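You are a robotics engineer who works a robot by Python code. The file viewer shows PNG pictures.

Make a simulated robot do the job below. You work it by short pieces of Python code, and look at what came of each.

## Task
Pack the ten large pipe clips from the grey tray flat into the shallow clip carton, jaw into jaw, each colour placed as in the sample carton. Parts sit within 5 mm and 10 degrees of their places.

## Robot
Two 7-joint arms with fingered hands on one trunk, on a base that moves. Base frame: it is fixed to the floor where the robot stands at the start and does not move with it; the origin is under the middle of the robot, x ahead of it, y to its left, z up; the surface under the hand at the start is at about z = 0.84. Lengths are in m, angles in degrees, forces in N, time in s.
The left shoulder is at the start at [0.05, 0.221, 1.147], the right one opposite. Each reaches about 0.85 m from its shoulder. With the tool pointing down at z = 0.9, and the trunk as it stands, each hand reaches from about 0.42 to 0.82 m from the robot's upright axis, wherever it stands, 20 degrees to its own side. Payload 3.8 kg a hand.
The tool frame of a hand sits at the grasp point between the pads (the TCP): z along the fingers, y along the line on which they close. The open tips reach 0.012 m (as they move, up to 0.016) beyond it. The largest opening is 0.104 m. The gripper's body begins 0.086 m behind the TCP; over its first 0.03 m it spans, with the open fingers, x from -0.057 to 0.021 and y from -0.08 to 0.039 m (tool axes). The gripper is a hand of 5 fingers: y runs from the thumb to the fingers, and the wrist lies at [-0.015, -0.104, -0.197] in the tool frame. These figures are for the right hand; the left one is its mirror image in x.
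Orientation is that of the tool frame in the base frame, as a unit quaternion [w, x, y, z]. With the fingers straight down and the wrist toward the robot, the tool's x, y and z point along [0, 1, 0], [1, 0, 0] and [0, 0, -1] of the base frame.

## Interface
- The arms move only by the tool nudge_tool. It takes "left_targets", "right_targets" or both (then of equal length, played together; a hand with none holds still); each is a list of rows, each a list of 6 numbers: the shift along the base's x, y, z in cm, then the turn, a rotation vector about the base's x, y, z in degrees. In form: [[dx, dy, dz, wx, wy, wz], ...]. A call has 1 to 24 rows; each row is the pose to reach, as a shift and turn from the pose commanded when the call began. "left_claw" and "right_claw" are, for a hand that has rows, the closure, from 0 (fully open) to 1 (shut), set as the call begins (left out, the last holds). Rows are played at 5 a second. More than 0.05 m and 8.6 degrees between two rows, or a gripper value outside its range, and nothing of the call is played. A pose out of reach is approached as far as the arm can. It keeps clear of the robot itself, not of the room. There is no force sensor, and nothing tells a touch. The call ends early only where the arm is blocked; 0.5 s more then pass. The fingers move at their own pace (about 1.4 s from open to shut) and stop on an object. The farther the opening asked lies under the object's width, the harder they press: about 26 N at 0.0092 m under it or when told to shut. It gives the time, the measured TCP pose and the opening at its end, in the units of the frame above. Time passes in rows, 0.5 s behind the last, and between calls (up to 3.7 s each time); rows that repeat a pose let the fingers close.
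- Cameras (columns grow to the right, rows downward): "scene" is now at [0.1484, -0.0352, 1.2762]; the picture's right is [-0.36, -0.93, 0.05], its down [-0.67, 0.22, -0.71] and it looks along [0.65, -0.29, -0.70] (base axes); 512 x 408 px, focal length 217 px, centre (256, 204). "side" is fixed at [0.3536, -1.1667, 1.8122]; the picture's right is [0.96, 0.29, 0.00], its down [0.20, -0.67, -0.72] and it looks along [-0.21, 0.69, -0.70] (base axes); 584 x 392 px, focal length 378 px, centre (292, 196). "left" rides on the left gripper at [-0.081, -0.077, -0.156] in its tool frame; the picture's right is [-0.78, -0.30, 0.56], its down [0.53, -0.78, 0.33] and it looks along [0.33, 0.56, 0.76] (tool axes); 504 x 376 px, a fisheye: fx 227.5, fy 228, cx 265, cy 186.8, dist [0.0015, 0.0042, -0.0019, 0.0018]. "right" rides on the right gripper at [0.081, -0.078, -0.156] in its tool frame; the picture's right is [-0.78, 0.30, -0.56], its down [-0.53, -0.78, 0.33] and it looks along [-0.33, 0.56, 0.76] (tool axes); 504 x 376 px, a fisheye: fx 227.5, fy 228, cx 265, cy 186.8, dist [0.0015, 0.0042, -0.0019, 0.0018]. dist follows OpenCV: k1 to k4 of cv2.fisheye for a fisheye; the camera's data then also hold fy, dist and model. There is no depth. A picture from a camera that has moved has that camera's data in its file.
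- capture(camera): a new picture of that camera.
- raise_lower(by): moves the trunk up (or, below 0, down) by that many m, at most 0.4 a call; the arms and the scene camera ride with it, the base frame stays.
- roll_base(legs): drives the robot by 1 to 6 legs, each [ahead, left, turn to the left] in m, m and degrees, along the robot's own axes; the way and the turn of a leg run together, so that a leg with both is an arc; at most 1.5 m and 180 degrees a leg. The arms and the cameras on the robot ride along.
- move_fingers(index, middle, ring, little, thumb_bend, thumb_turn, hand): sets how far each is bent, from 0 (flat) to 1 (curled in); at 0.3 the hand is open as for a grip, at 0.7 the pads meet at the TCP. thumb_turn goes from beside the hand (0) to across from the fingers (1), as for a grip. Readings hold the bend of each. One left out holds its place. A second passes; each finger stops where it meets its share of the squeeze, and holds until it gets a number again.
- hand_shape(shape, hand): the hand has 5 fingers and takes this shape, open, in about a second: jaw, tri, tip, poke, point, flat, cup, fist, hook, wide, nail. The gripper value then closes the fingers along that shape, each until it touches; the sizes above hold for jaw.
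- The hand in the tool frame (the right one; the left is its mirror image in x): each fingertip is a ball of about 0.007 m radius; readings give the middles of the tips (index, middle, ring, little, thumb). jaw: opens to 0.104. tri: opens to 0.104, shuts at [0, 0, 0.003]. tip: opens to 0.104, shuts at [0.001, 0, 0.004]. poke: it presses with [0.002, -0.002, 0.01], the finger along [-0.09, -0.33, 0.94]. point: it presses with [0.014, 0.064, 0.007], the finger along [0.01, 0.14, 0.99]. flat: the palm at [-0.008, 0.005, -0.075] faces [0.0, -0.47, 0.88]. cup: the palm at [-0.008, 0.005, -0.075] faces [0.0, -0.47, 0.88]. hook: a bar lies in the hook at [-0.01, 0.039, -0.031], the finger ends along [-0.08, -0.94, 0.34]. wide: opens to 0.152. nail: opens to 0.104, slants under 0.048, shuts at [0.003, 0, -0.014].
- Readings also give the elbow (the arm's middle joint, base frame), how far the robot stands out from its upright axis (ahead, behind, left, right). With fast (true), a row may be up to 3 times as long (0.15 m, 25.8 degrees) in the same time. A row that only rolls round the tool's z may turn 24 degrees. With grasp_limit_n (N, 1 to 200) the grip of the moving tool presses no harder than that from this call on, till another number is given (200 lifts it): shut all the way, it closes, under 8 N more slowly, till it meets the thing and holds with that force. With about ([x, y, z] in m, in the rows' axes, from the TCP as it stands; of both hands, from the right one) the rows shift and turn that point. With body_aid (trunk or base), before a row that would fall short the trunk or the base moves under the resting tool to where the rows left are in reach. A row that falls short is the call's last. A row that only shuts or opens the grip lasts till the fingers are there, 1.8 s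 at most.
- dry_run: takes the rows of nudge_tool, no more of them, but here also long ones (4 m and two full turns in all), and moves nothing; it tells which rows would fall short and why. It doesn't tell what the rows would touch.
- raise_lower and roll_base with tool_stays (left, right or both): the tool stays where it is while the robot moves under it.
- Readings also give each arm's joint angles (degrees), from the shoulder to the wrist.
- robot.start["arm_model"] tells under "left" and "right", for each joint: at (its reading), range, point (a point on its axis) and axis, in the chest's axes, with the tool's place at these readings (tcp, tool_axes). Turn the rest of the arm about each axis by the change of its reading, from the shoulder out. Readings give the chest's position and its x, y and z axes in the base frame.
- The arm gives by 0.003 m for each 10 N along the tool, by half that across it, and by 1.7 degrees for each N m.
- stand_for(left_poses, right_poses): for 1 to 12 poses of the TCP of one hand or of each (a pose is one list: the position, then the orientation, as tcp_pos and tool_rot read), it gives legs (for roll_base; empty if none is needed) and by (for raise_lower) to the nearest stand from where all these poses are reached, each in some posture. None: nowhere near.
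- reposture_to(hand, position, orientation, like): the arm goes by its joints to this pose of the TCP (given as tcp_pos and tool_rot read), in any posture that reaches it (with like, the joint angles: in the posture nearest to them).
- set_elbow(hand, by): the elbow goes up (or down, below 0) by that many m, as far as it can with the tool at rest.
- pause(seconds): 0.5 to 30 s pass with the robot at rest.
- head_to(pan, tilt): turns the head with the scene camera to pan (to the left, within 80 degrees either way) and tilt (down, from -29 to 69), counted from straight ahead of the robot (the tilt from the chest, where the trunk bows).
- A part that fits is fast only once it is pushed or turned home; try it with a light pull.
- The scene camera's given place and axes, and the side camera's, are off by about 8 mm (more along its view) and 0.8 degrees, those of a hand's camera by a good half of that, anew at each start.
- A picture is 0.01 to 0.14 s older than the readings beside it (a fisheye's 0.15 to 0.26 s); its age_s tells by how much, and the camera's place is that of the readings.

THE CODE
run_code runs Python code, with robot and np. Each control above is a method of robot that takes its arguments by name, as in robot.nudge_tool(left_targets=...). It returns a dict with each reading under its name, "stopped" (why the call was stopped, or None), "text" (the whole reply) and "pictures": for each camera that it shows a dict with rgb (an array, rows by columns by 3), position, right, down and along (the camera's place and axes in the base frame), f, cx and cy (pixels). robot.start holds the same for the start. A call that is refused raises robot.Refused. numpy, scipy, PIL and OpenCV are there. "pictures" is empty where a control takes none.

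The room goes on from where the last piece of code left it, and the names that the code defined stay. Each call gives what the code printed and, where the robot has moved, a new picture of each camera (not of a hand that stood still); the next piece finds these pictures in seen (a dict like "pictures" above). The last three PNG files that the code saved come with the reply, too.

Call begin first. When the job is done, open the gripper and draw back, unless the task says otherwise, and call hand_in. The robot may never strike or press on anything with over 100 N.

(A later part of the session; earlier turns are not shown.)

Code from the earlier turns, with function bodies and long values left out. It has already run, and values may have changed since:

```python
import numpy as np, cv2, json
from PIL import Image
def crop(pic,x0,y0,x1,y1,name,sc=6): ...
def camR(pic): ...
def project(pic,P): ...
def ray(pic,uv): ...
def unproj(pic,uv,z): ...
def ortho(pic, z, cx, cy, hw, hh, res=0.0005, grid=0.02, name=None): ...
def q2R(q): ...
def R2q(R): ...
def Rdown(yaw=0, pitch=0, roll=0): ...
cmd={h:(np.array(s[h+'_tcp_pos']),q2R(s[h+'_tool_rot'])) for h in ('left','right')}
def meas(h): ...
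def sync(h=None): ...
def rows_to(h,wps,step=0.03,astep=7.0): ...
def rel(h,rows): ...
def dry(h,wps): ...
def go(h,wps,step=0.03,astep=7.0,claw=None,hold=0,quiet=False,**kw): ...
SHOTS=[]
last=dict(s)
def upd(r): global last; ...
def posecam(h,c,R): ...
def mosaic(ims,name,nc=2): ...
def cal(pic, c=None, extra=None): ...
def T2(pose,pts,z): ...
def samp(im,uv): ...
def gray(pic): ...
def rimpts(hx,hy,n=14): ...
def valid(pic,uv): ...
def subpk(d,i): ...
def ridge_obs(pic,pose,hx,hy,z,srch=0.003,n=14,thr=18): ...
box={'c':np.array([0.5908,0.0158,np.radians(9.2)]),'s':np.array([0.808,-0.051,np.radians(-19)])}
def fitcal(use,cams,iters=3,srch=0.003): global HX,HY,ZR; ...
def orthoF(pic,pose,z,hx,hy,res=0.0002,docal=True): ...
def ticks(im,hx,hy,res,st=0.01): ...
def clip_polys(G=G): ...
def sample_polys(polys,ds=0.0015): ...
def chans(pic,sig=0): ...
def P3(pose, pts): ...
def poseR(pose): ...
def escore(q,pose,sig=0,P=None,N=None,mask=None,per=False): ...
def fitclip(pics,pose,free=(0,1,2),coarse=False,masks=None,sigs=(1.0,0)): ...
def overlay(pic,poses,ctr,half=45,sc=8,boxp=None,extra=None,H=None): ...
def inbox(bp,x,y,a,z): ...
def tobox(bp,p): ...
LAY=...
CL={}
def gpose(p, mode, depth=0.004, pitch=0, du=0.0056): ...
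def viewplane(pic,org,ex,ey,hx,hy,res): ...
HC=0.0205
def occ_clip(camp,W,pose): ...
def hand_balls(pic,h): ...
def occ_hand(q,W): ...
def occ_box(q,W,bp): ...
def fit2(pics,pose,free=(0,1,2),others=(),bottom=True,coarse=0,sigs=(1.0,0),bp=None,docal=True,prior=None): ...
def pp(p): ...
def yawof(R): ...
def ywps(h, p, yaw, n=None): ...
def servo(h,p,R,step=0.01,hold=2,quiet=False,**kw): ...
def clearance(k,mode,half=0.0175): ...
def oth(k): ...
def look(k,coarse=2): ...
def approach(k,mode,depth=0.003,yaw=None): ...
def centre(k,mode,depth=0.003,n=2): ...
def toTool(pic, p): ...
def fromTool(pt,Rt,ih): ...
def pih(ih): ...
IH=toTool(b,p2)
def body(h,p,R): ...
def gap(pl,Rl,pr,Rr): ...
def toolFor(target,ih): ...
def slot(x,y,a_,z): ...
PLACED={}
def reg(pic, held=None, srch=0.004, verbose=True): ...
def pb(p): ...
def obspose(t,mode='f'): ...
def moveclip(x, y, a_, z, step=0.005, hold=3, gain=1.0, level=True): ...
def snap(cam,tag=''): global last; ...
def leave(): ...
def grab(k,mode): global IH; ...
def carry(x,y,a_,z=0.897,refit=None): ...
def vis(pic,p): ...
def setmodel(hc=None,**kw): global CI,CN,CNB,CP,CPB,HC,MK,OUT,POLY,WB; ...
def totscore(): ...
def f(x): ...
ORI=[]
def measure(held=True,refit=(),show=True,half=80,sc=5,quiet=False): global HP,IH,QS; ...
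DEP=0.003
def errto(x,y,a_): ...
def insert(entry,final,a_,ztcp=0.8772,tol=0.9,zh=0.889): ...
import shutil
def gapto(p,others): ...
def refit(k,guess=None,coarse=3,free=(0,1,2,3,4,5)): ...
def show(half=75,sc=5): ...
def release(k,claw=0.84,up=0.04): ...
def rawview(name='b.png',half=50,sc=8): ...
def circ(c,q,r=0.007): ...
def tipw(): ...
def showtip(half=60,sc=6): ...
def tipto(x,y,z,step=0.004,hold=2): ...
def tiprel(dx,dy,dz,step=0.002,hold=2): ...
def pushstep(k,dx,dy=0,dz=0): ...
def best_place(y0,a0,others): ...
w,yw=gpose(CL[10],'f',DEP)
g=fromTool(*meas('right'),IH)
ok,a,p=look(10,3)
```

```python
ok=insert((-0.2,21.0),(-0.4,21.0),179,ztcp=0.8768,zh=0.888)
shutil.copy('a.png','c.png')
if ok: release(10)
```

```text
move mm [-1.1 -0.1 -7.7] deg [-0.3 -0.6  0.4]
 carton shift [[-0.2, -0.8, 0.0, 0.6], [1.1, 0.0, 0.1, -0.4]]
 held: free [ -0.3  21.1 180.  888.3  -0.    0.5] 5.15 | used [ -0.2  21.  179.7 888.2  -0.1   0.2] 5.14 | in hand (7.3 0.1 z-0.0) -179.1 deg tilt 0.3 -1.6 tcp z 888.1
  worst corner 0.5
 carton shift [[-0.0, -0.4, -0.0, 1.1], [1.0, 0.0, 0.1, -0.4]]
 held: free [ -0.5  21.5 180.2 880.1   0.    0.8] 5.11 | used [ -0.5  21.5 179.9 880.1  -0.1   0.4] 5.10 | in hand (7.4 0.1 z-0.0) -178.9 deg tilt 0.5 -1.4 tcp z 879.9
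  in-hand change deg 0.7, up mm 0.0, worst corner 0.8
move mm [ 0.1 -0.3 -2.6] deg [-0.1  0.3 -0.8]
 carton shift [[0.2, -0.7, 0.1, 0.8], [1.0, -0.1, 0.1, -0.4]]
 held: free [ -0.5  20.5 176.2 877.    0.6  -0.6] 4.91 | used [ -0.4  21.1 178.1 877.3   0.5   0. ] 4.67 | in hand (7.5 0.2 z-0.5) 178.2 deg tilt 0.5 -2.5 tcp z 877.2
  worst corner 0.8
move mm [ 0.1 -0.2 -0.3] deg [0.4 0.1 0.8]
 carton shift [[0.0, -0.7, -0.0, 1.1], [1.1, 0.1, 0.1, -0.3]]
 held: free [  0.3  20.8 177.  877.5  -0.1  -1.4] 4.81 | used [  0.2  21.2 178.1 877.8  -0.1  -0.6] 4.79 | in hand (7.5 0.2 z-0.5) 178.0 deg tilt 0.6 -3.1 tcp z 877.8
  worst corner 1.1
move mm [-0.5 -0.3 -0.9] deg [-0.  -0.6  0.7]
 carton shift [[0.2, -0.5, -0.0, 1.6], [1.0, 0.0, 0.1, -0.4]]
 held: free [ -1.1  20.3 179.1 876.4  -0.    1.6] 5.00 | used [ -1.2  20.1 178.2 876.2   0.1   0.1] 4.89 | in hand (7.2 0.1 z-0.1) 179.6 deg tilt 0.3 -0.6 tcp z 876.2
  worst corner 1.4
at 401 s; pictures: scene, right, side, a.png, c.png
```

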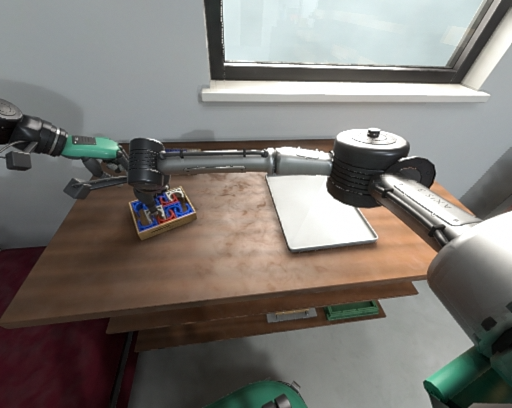

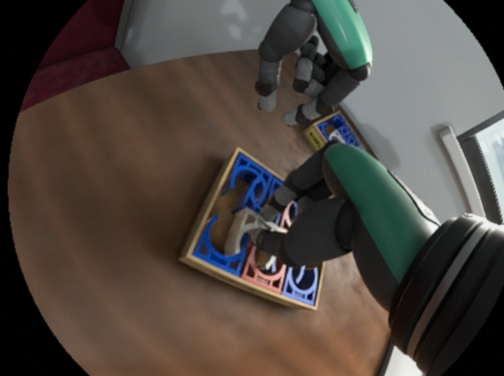

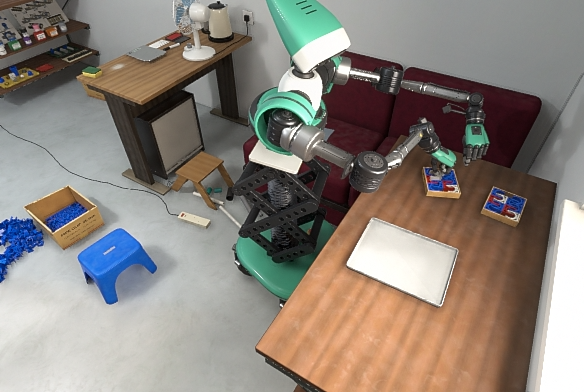

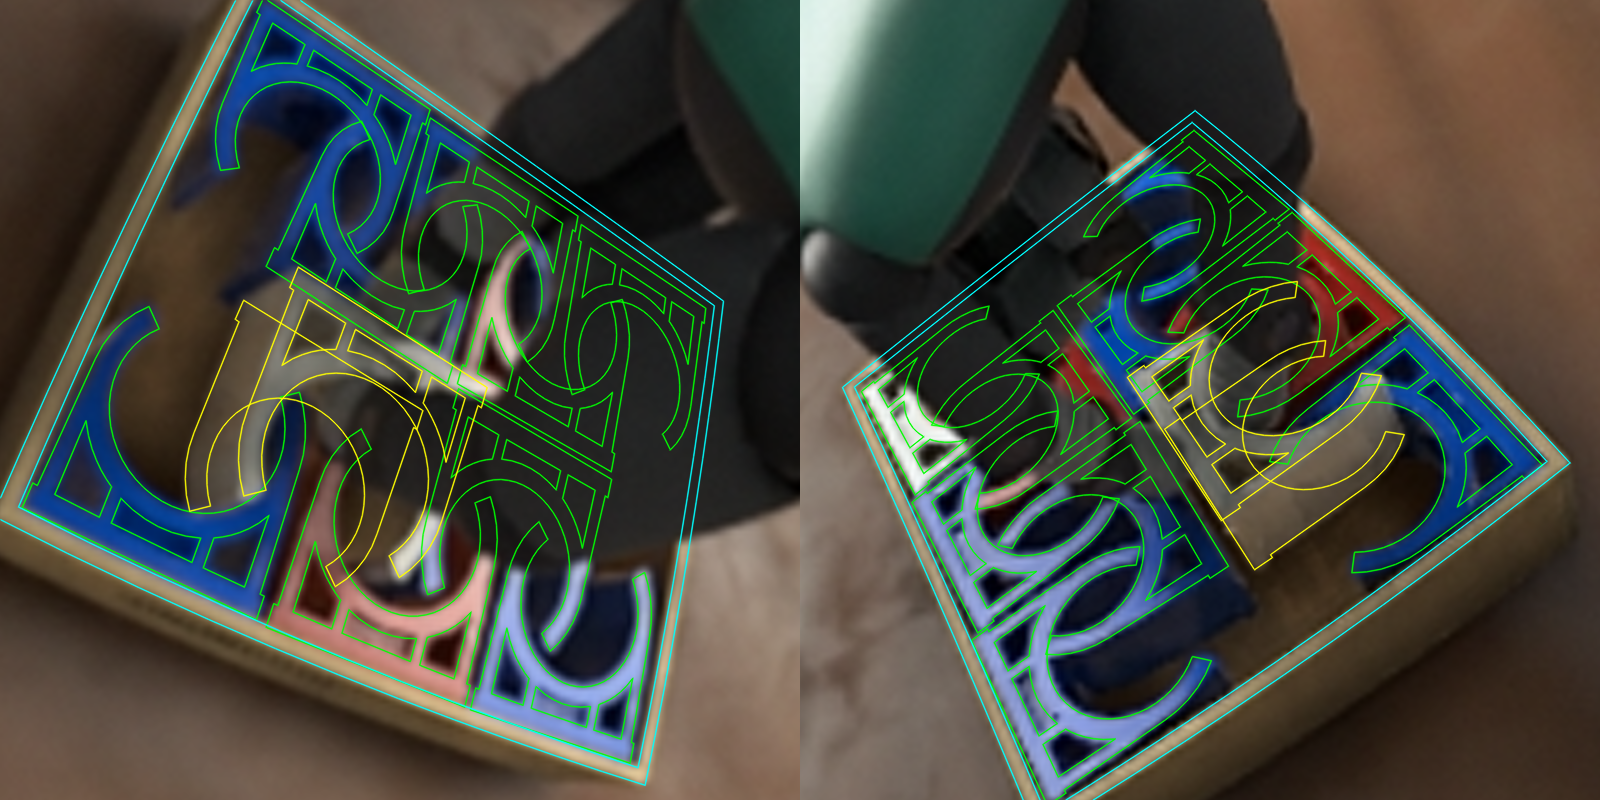

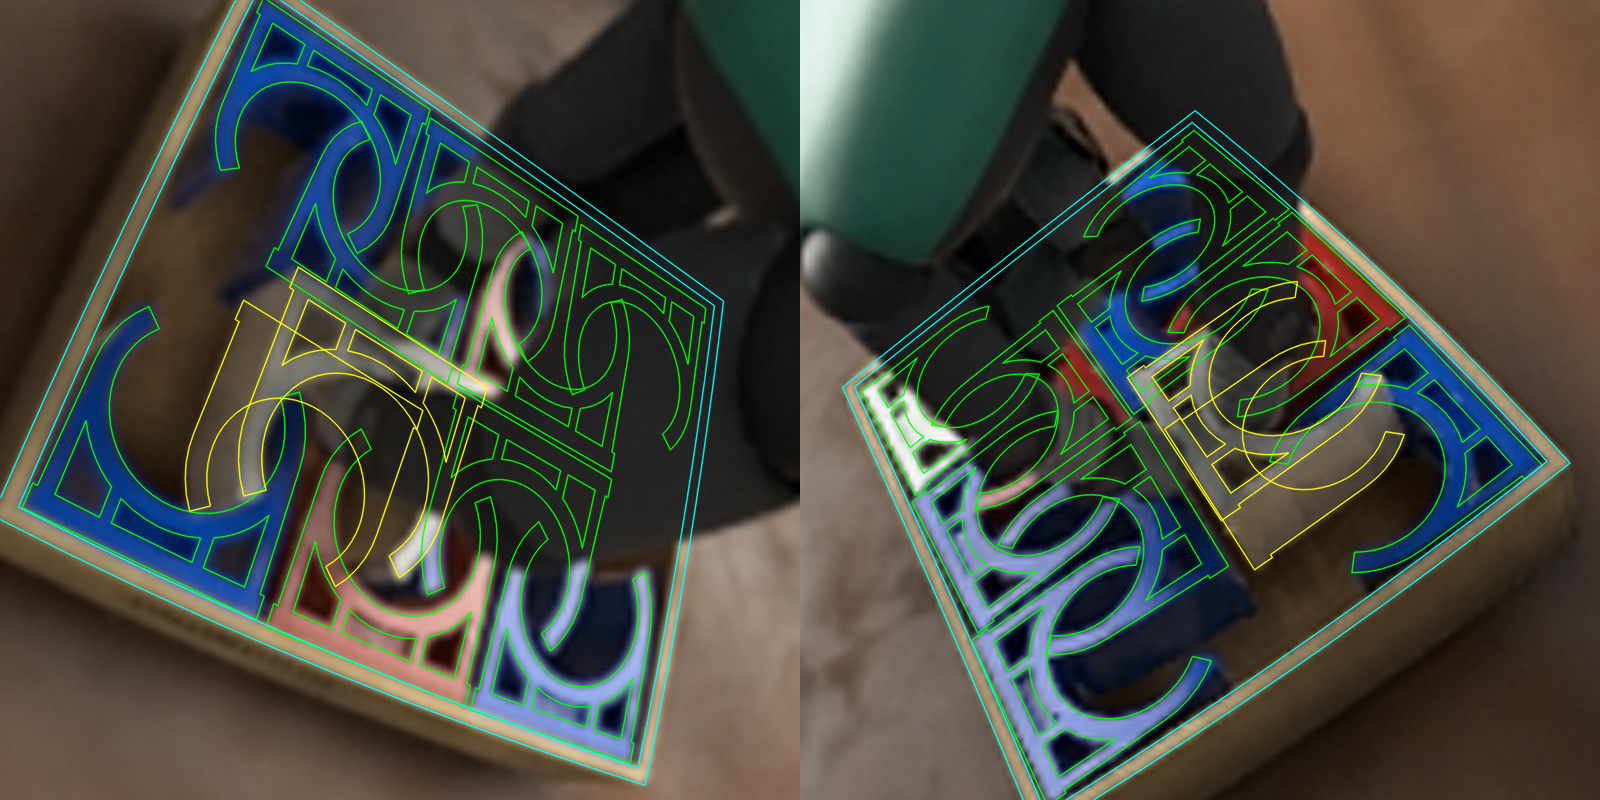

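```python
print(gapto(HP,PLACED))
release(10)
```

```text
{4: np.float64(0.7), 6: np.float64(1.1), 1: np.float64(4.5), 2: np.float64(3.3), 3: np.float64(1.4)}
right at [0.5803 0.0347 0.8783] err mm [ 1.  -1.7  0.7] deg [-0.12 -0.01 -0.21] grip 0.0154 J [87.3, 20.2, -89.4, 89.4, 44.1, -69.0, 68.6]
 carton shift [[0.4, 0.5, 0.1, 0.7], [1.3, 0.3, 0.1, -0.5]]
 placed 4 [-54.6  43.7  -0.5 864.5] score 4.95 moved 0.1
 placed 5 [-54.5 -43.7   0.7 864.5] score 6.07 moved 0.2
 placed 6 [-54.7  -0.5   0.6 864.5] score 5.20 moved 0.2
 placed 7 [ 54.7  42.7 181.7 864.5] score 5.60 moved 0.4
 placed 8 [ 53.7 -43.6 181.2 864.5] score 7.49 moved 0.1
 placed 9 [ 54.1  -0.2 181.5 864.5] score 5.61 moved 0.1
 placed 1 [  2.6 -22.7  -0.4 864.5] score 5.92 moved 0.1
 placed 2 [  2.4  21.2  -2.2 864.5] score 5.61 moved 0.1
 placed 3 [  1.4 -23.4 178.6 864.5] score 5.63 moved 0.1
10 [  1.6  19.  176.7 864.5] 7.38 | free [  1.6  19.1 176.6 864.8   0.5  -0.1] 7.42
at 405 s; pictures: scene, right, side, a.png
```

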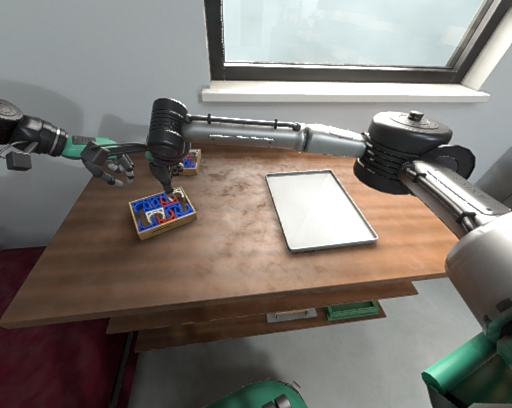

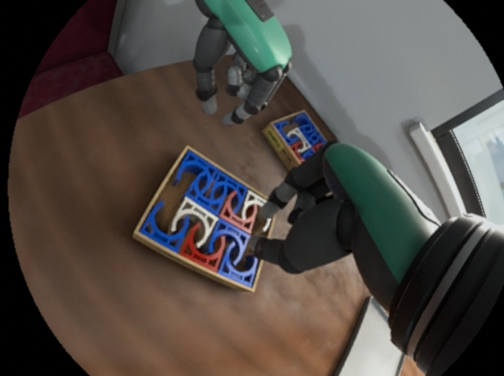

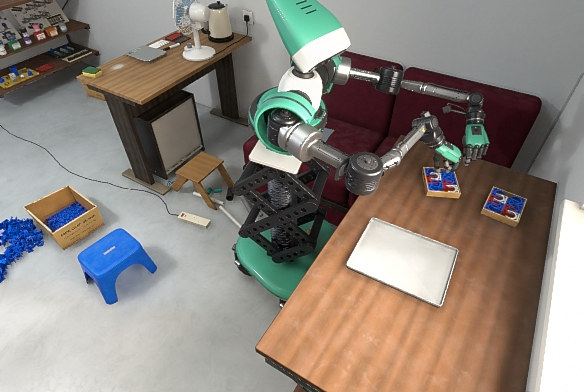

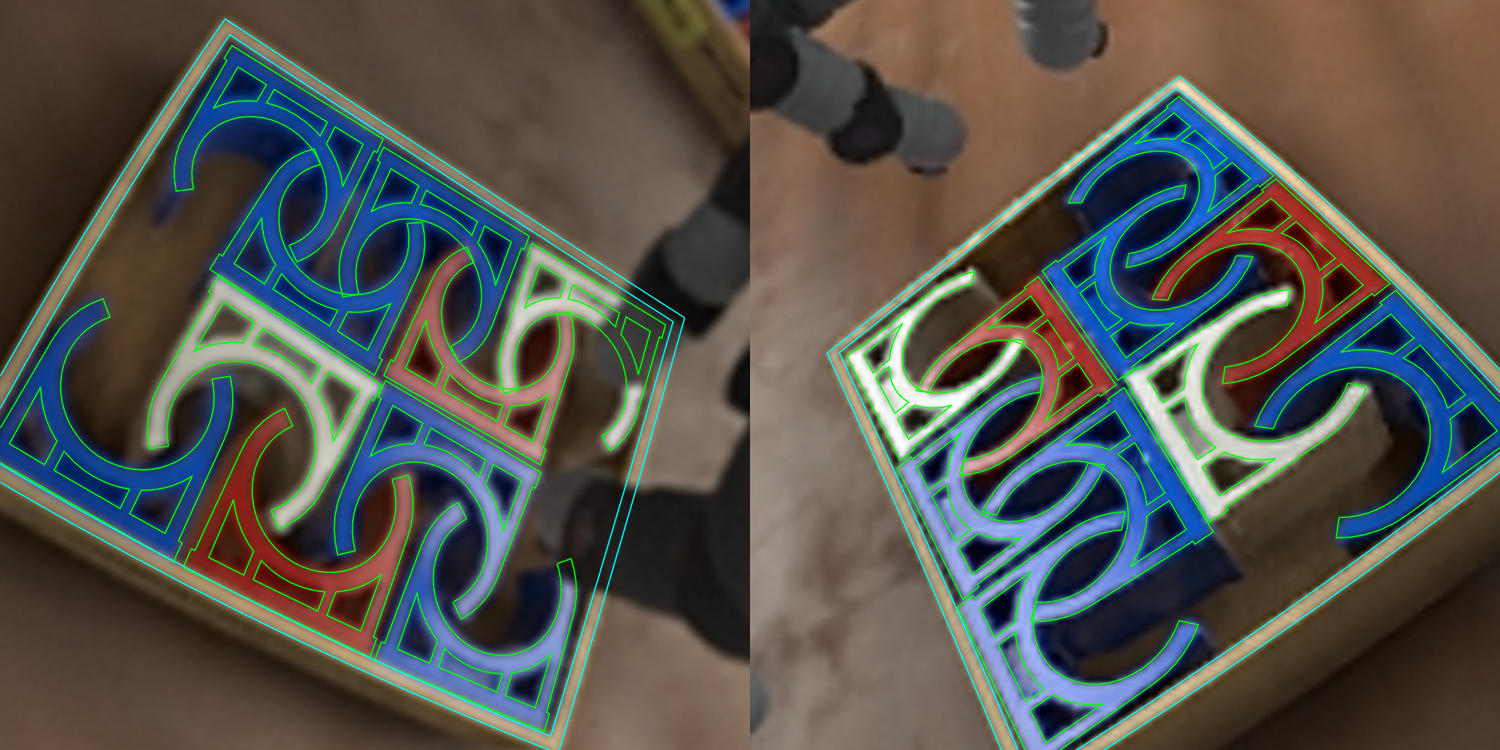

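```python
go('right',[((0.56,-0.15,0.98),Rdown(5)),((0.47,-0.38,1.04),Rdown(0))],quiet=True)
R=Rdown(-10,0,3); go('left',[(cmd['left'][0]+[0,0.02,0.04],None),(posecam('left',(0.555,0.02,1.08),R),R)],hold=3); f1=snap('left')
R=Rdown(-60,10,5); go('left',[(posecam('left',(0.55,0.14,1.07),R),R)],hold=3); f2=snap('left')
R=Rdown(0,20); go('left',[((0.775,0.05,0.955),R)],hold=3); f3=snap('left')
QS=[reg(f1),reg(f2)]
where={7:0,9:1,8:2,2:3,1:4,10:5,3:6,4:7,6:8,5:9}
NOM=[(54.3,43.2,180),(54.3,0,180),(54.3,-43.2,180),(0.5,21.6,0),(0.5,-21.6,0),(-0.5,21.6,180),(-0.5,-21.6,180),(-54.3,43.2,0),(-54.3,0,0),(-54.3,-43.2,0)]
for k,i in where.items():
    o=[PLACED[j] for j in PLACED if j!=k]
    p,s_=fit2(QS,np.r_[PLACED[k],0,0],free=(0,1,2,3,4,5),others=o,bottom=False,bp=box['c']); n=slot(*NOM[i],0.8645)
    d=[np.linalg.norm((P3(p,[u,0])-P3(n,[u,0]))[:2])*1000 for u in (0,0.02,0.027)]
    print(k,LAY[i][3],pb(p),'off mm',np.round(d,1),'deg %.1f'%((np.degrees(p[2]-n[2])+180)%360-180),round(s_,1))
mosaic([orthoF(QS[0],box['c'],0.865,0.066,0.076,0.0002),orthoF(f3,box['s'],0.865,0.066,0.076,0.0002)],'a.png')
```

```text
left at [0.6232 0.0967 0.9276] err mm [-23.1   2.4  -0.9] deg [ 0.63 -0.28  2.94] grip 0.0108 J [93.7, 34.7, -88.1, 89.5, 55.1, -67.9, 52.9]
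left at [0.6595 0.1003 0.9368] err mm [-23.    1.1  -0.5] deg [-0.18 -0.23  3.22] grip 0.0108 J [85.8, 37.6, -76.8, 73.6, 95.7, -47.6, -29.6]
left at [0.7526 0.0511 0.9553] err mm [-22.4   1.1   0.3] deg [-0.31  0.21  3.15] grip 0.0108 J [90.3, 15.9, -84.7, 62.0, 32.7, -56.1, 65.3]
 reg left n 88 med 0.03 shift mm [-0.7  1.1 -0.8] deg 0.05
 reg left n 83 med 0.07 shift mm [ 2.2 -0.  -0.5] deg 0.26
7 b [ 55.   42.6 181.2 865.3  -0.1   1.4] off mm [0.9 1.2 1.4] deg 1.2 5.7
9 b [ 54.3  -0.3 181.1 864.3   0.7  -1.2] off mm [0.3 0.7 0.8] deg 1.1 6.6
8 w [ 54.  -43.6 181.  864.6   0.2  -0.3] off mm [0.5 0.8 0.9] deg 1.0 8.8
2 b [  2.   21.5  -2.4 864.8  -0.4  -0.7] off mm [1.5 1.7 1.9] deg -2.4 6.6
1 r [  2.6 -22.5  -0.6 865.1  -0.6   1.2] off mm [2.3 2.4 2.4] deg -0.6 7.4
10 w [  1.7  19.  176.5 864.6   0.5  -0.6] off mm [3.4 2.6 2.4] deg -3.5 8.8
3 b [  1.3 -23.3 178.8 864.6   0.7  -0.3] off mm [2.5 2.3 2.2] deg -1.2 6.9
4 b [-54.7  43.7  -0.2 865.   -0.3   0.5] off mm [0.7 0.6 0.6] deg -0.2 6.0
6 r [-54.6  -0.2  -0.2 865.1  -0.7   1.2] off mm [0.3 0.4 0.4] deg -0.2 7.0
5 b [-54.6 -43.6   0.1 864.9  -0.8   1.1] off mm [0.5 0.5 0.5] deg 0.1 7.1
at 417 s; pictures: scene, right, left, side, a.png
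```

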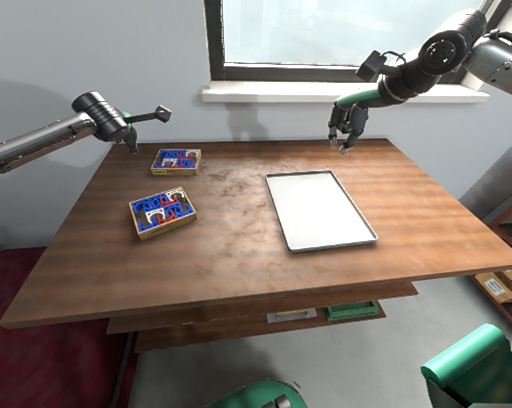

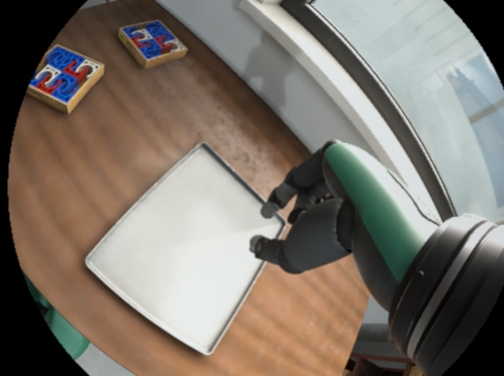

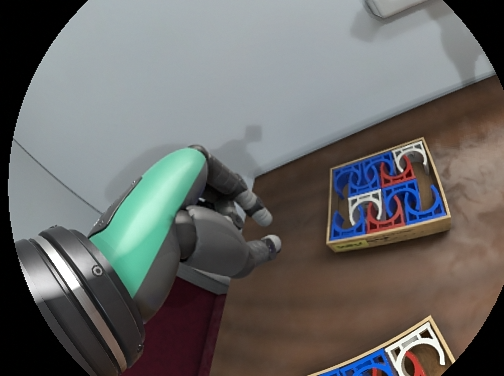

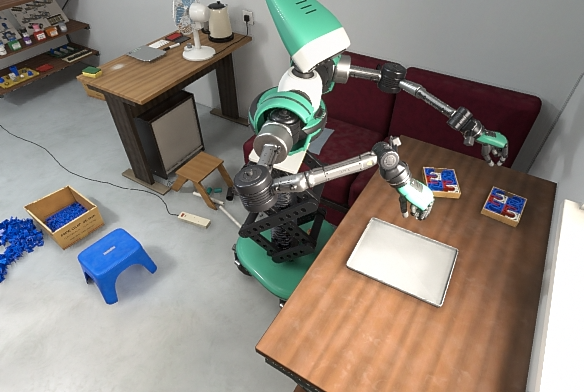

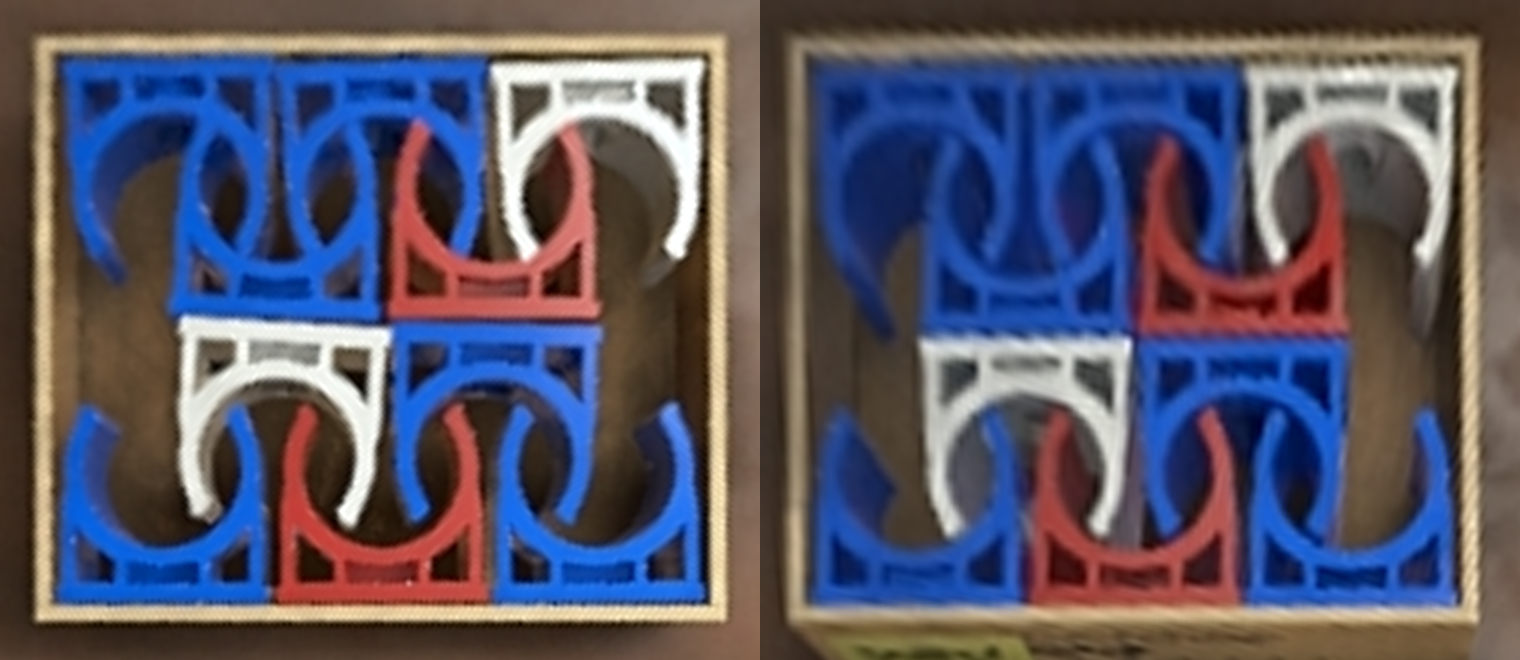

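```python
sync()
go('left',[((0.70,0.10,1.02),Rdown(0,12)),((0.52,0.24,1.08),Rdown(0,5))],hold=2)
go('right',[((0.44,-0.42,1.09),Rdown(0,5))],hold=2)
upd(robot.hand_shape(shape='jaw',hand='left')); upd(robot.hand_shape(shape='jaw',hand='right'))
upd(robot.pause(seconds=2))
print(last['left_grip_width'],last['right_grip_width'],last['robot x, y, heading'])
e1=snap('side'); e2=snap('scene')
mosaic([cv2.resize(x['rgb'][150:320,330:550],None,fx=3.5,fy=3.5,interpolation=cv2.INTER_CUBIC) for x in (SHOTS[3],e1)],'a.png')
```

```text
left at [0.5204 0.2389 1.0797] err mm [ 0.4 -1.1 -0.3] deg [ 0.   -0.02 -0.08] grip 0.0108 J [100.7, 68.4, -71.9, 118.4, 68.7, -80.1, 49.5]
right at [ 0.44   -0.4207  1.0886] err mm [ 0.  -0.7 -1.4] deg [-0.32  0.14 -0.1 ] grip 0.0153 J [102.1, 100.7, -70.6, 119.0, 86.8, -71.3, 19.9]
0.0977 0.0967 [-0.001, 0.0033, 0.0]
at 426 s; pictures: scene, right, left, side, a.png
```

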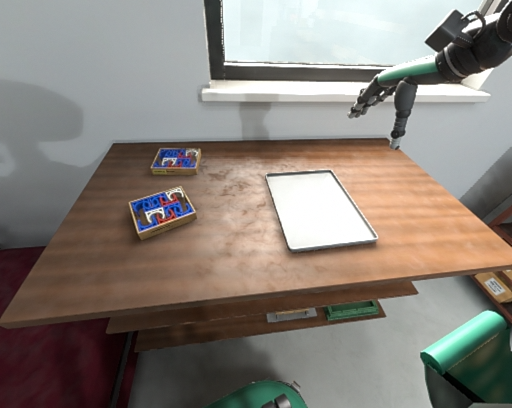

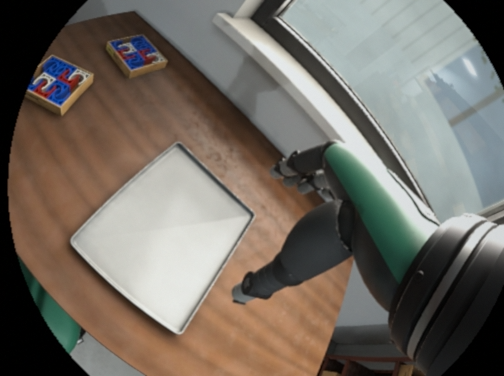

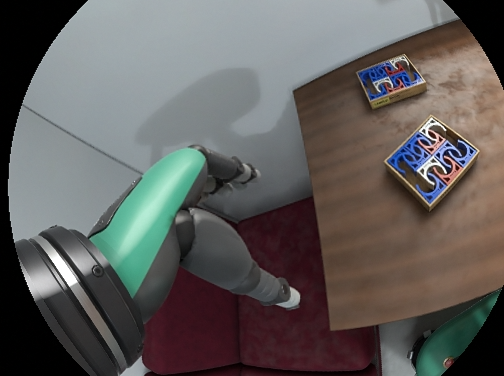

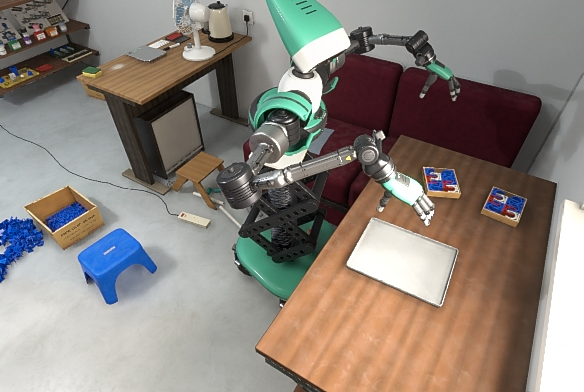

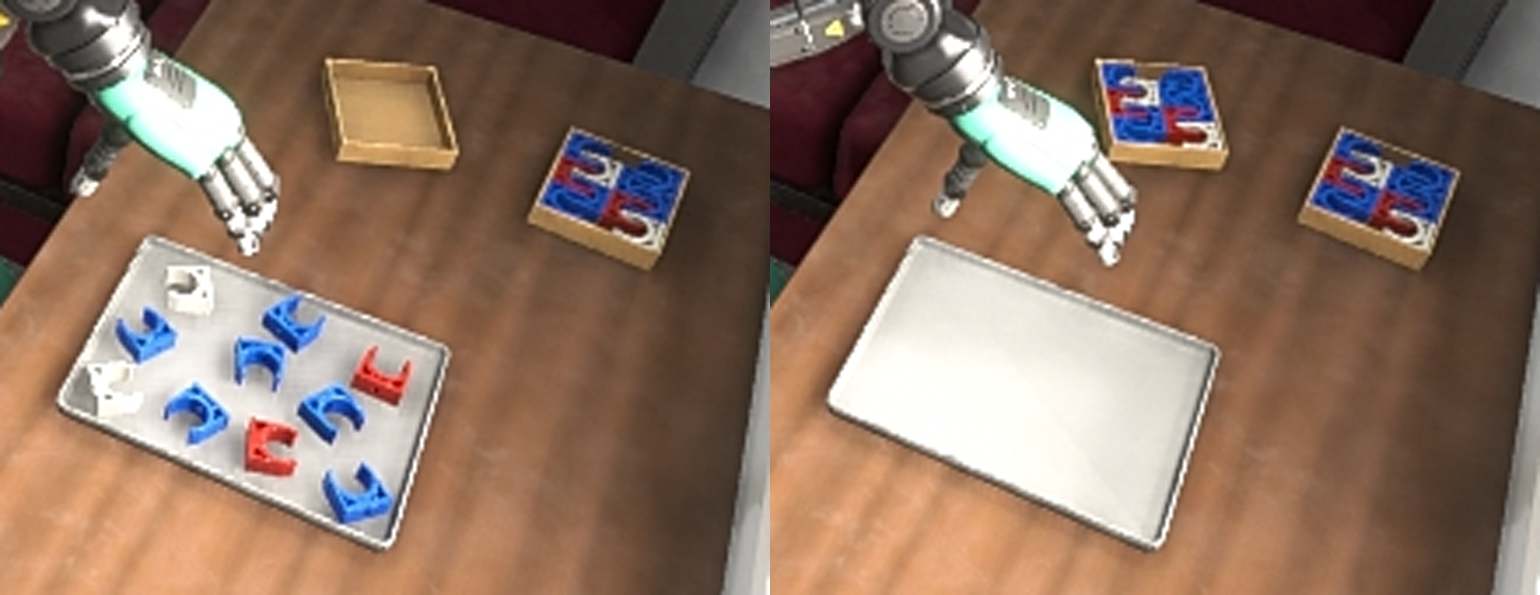

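Request:
hand_in()

```text
Handed in.
```

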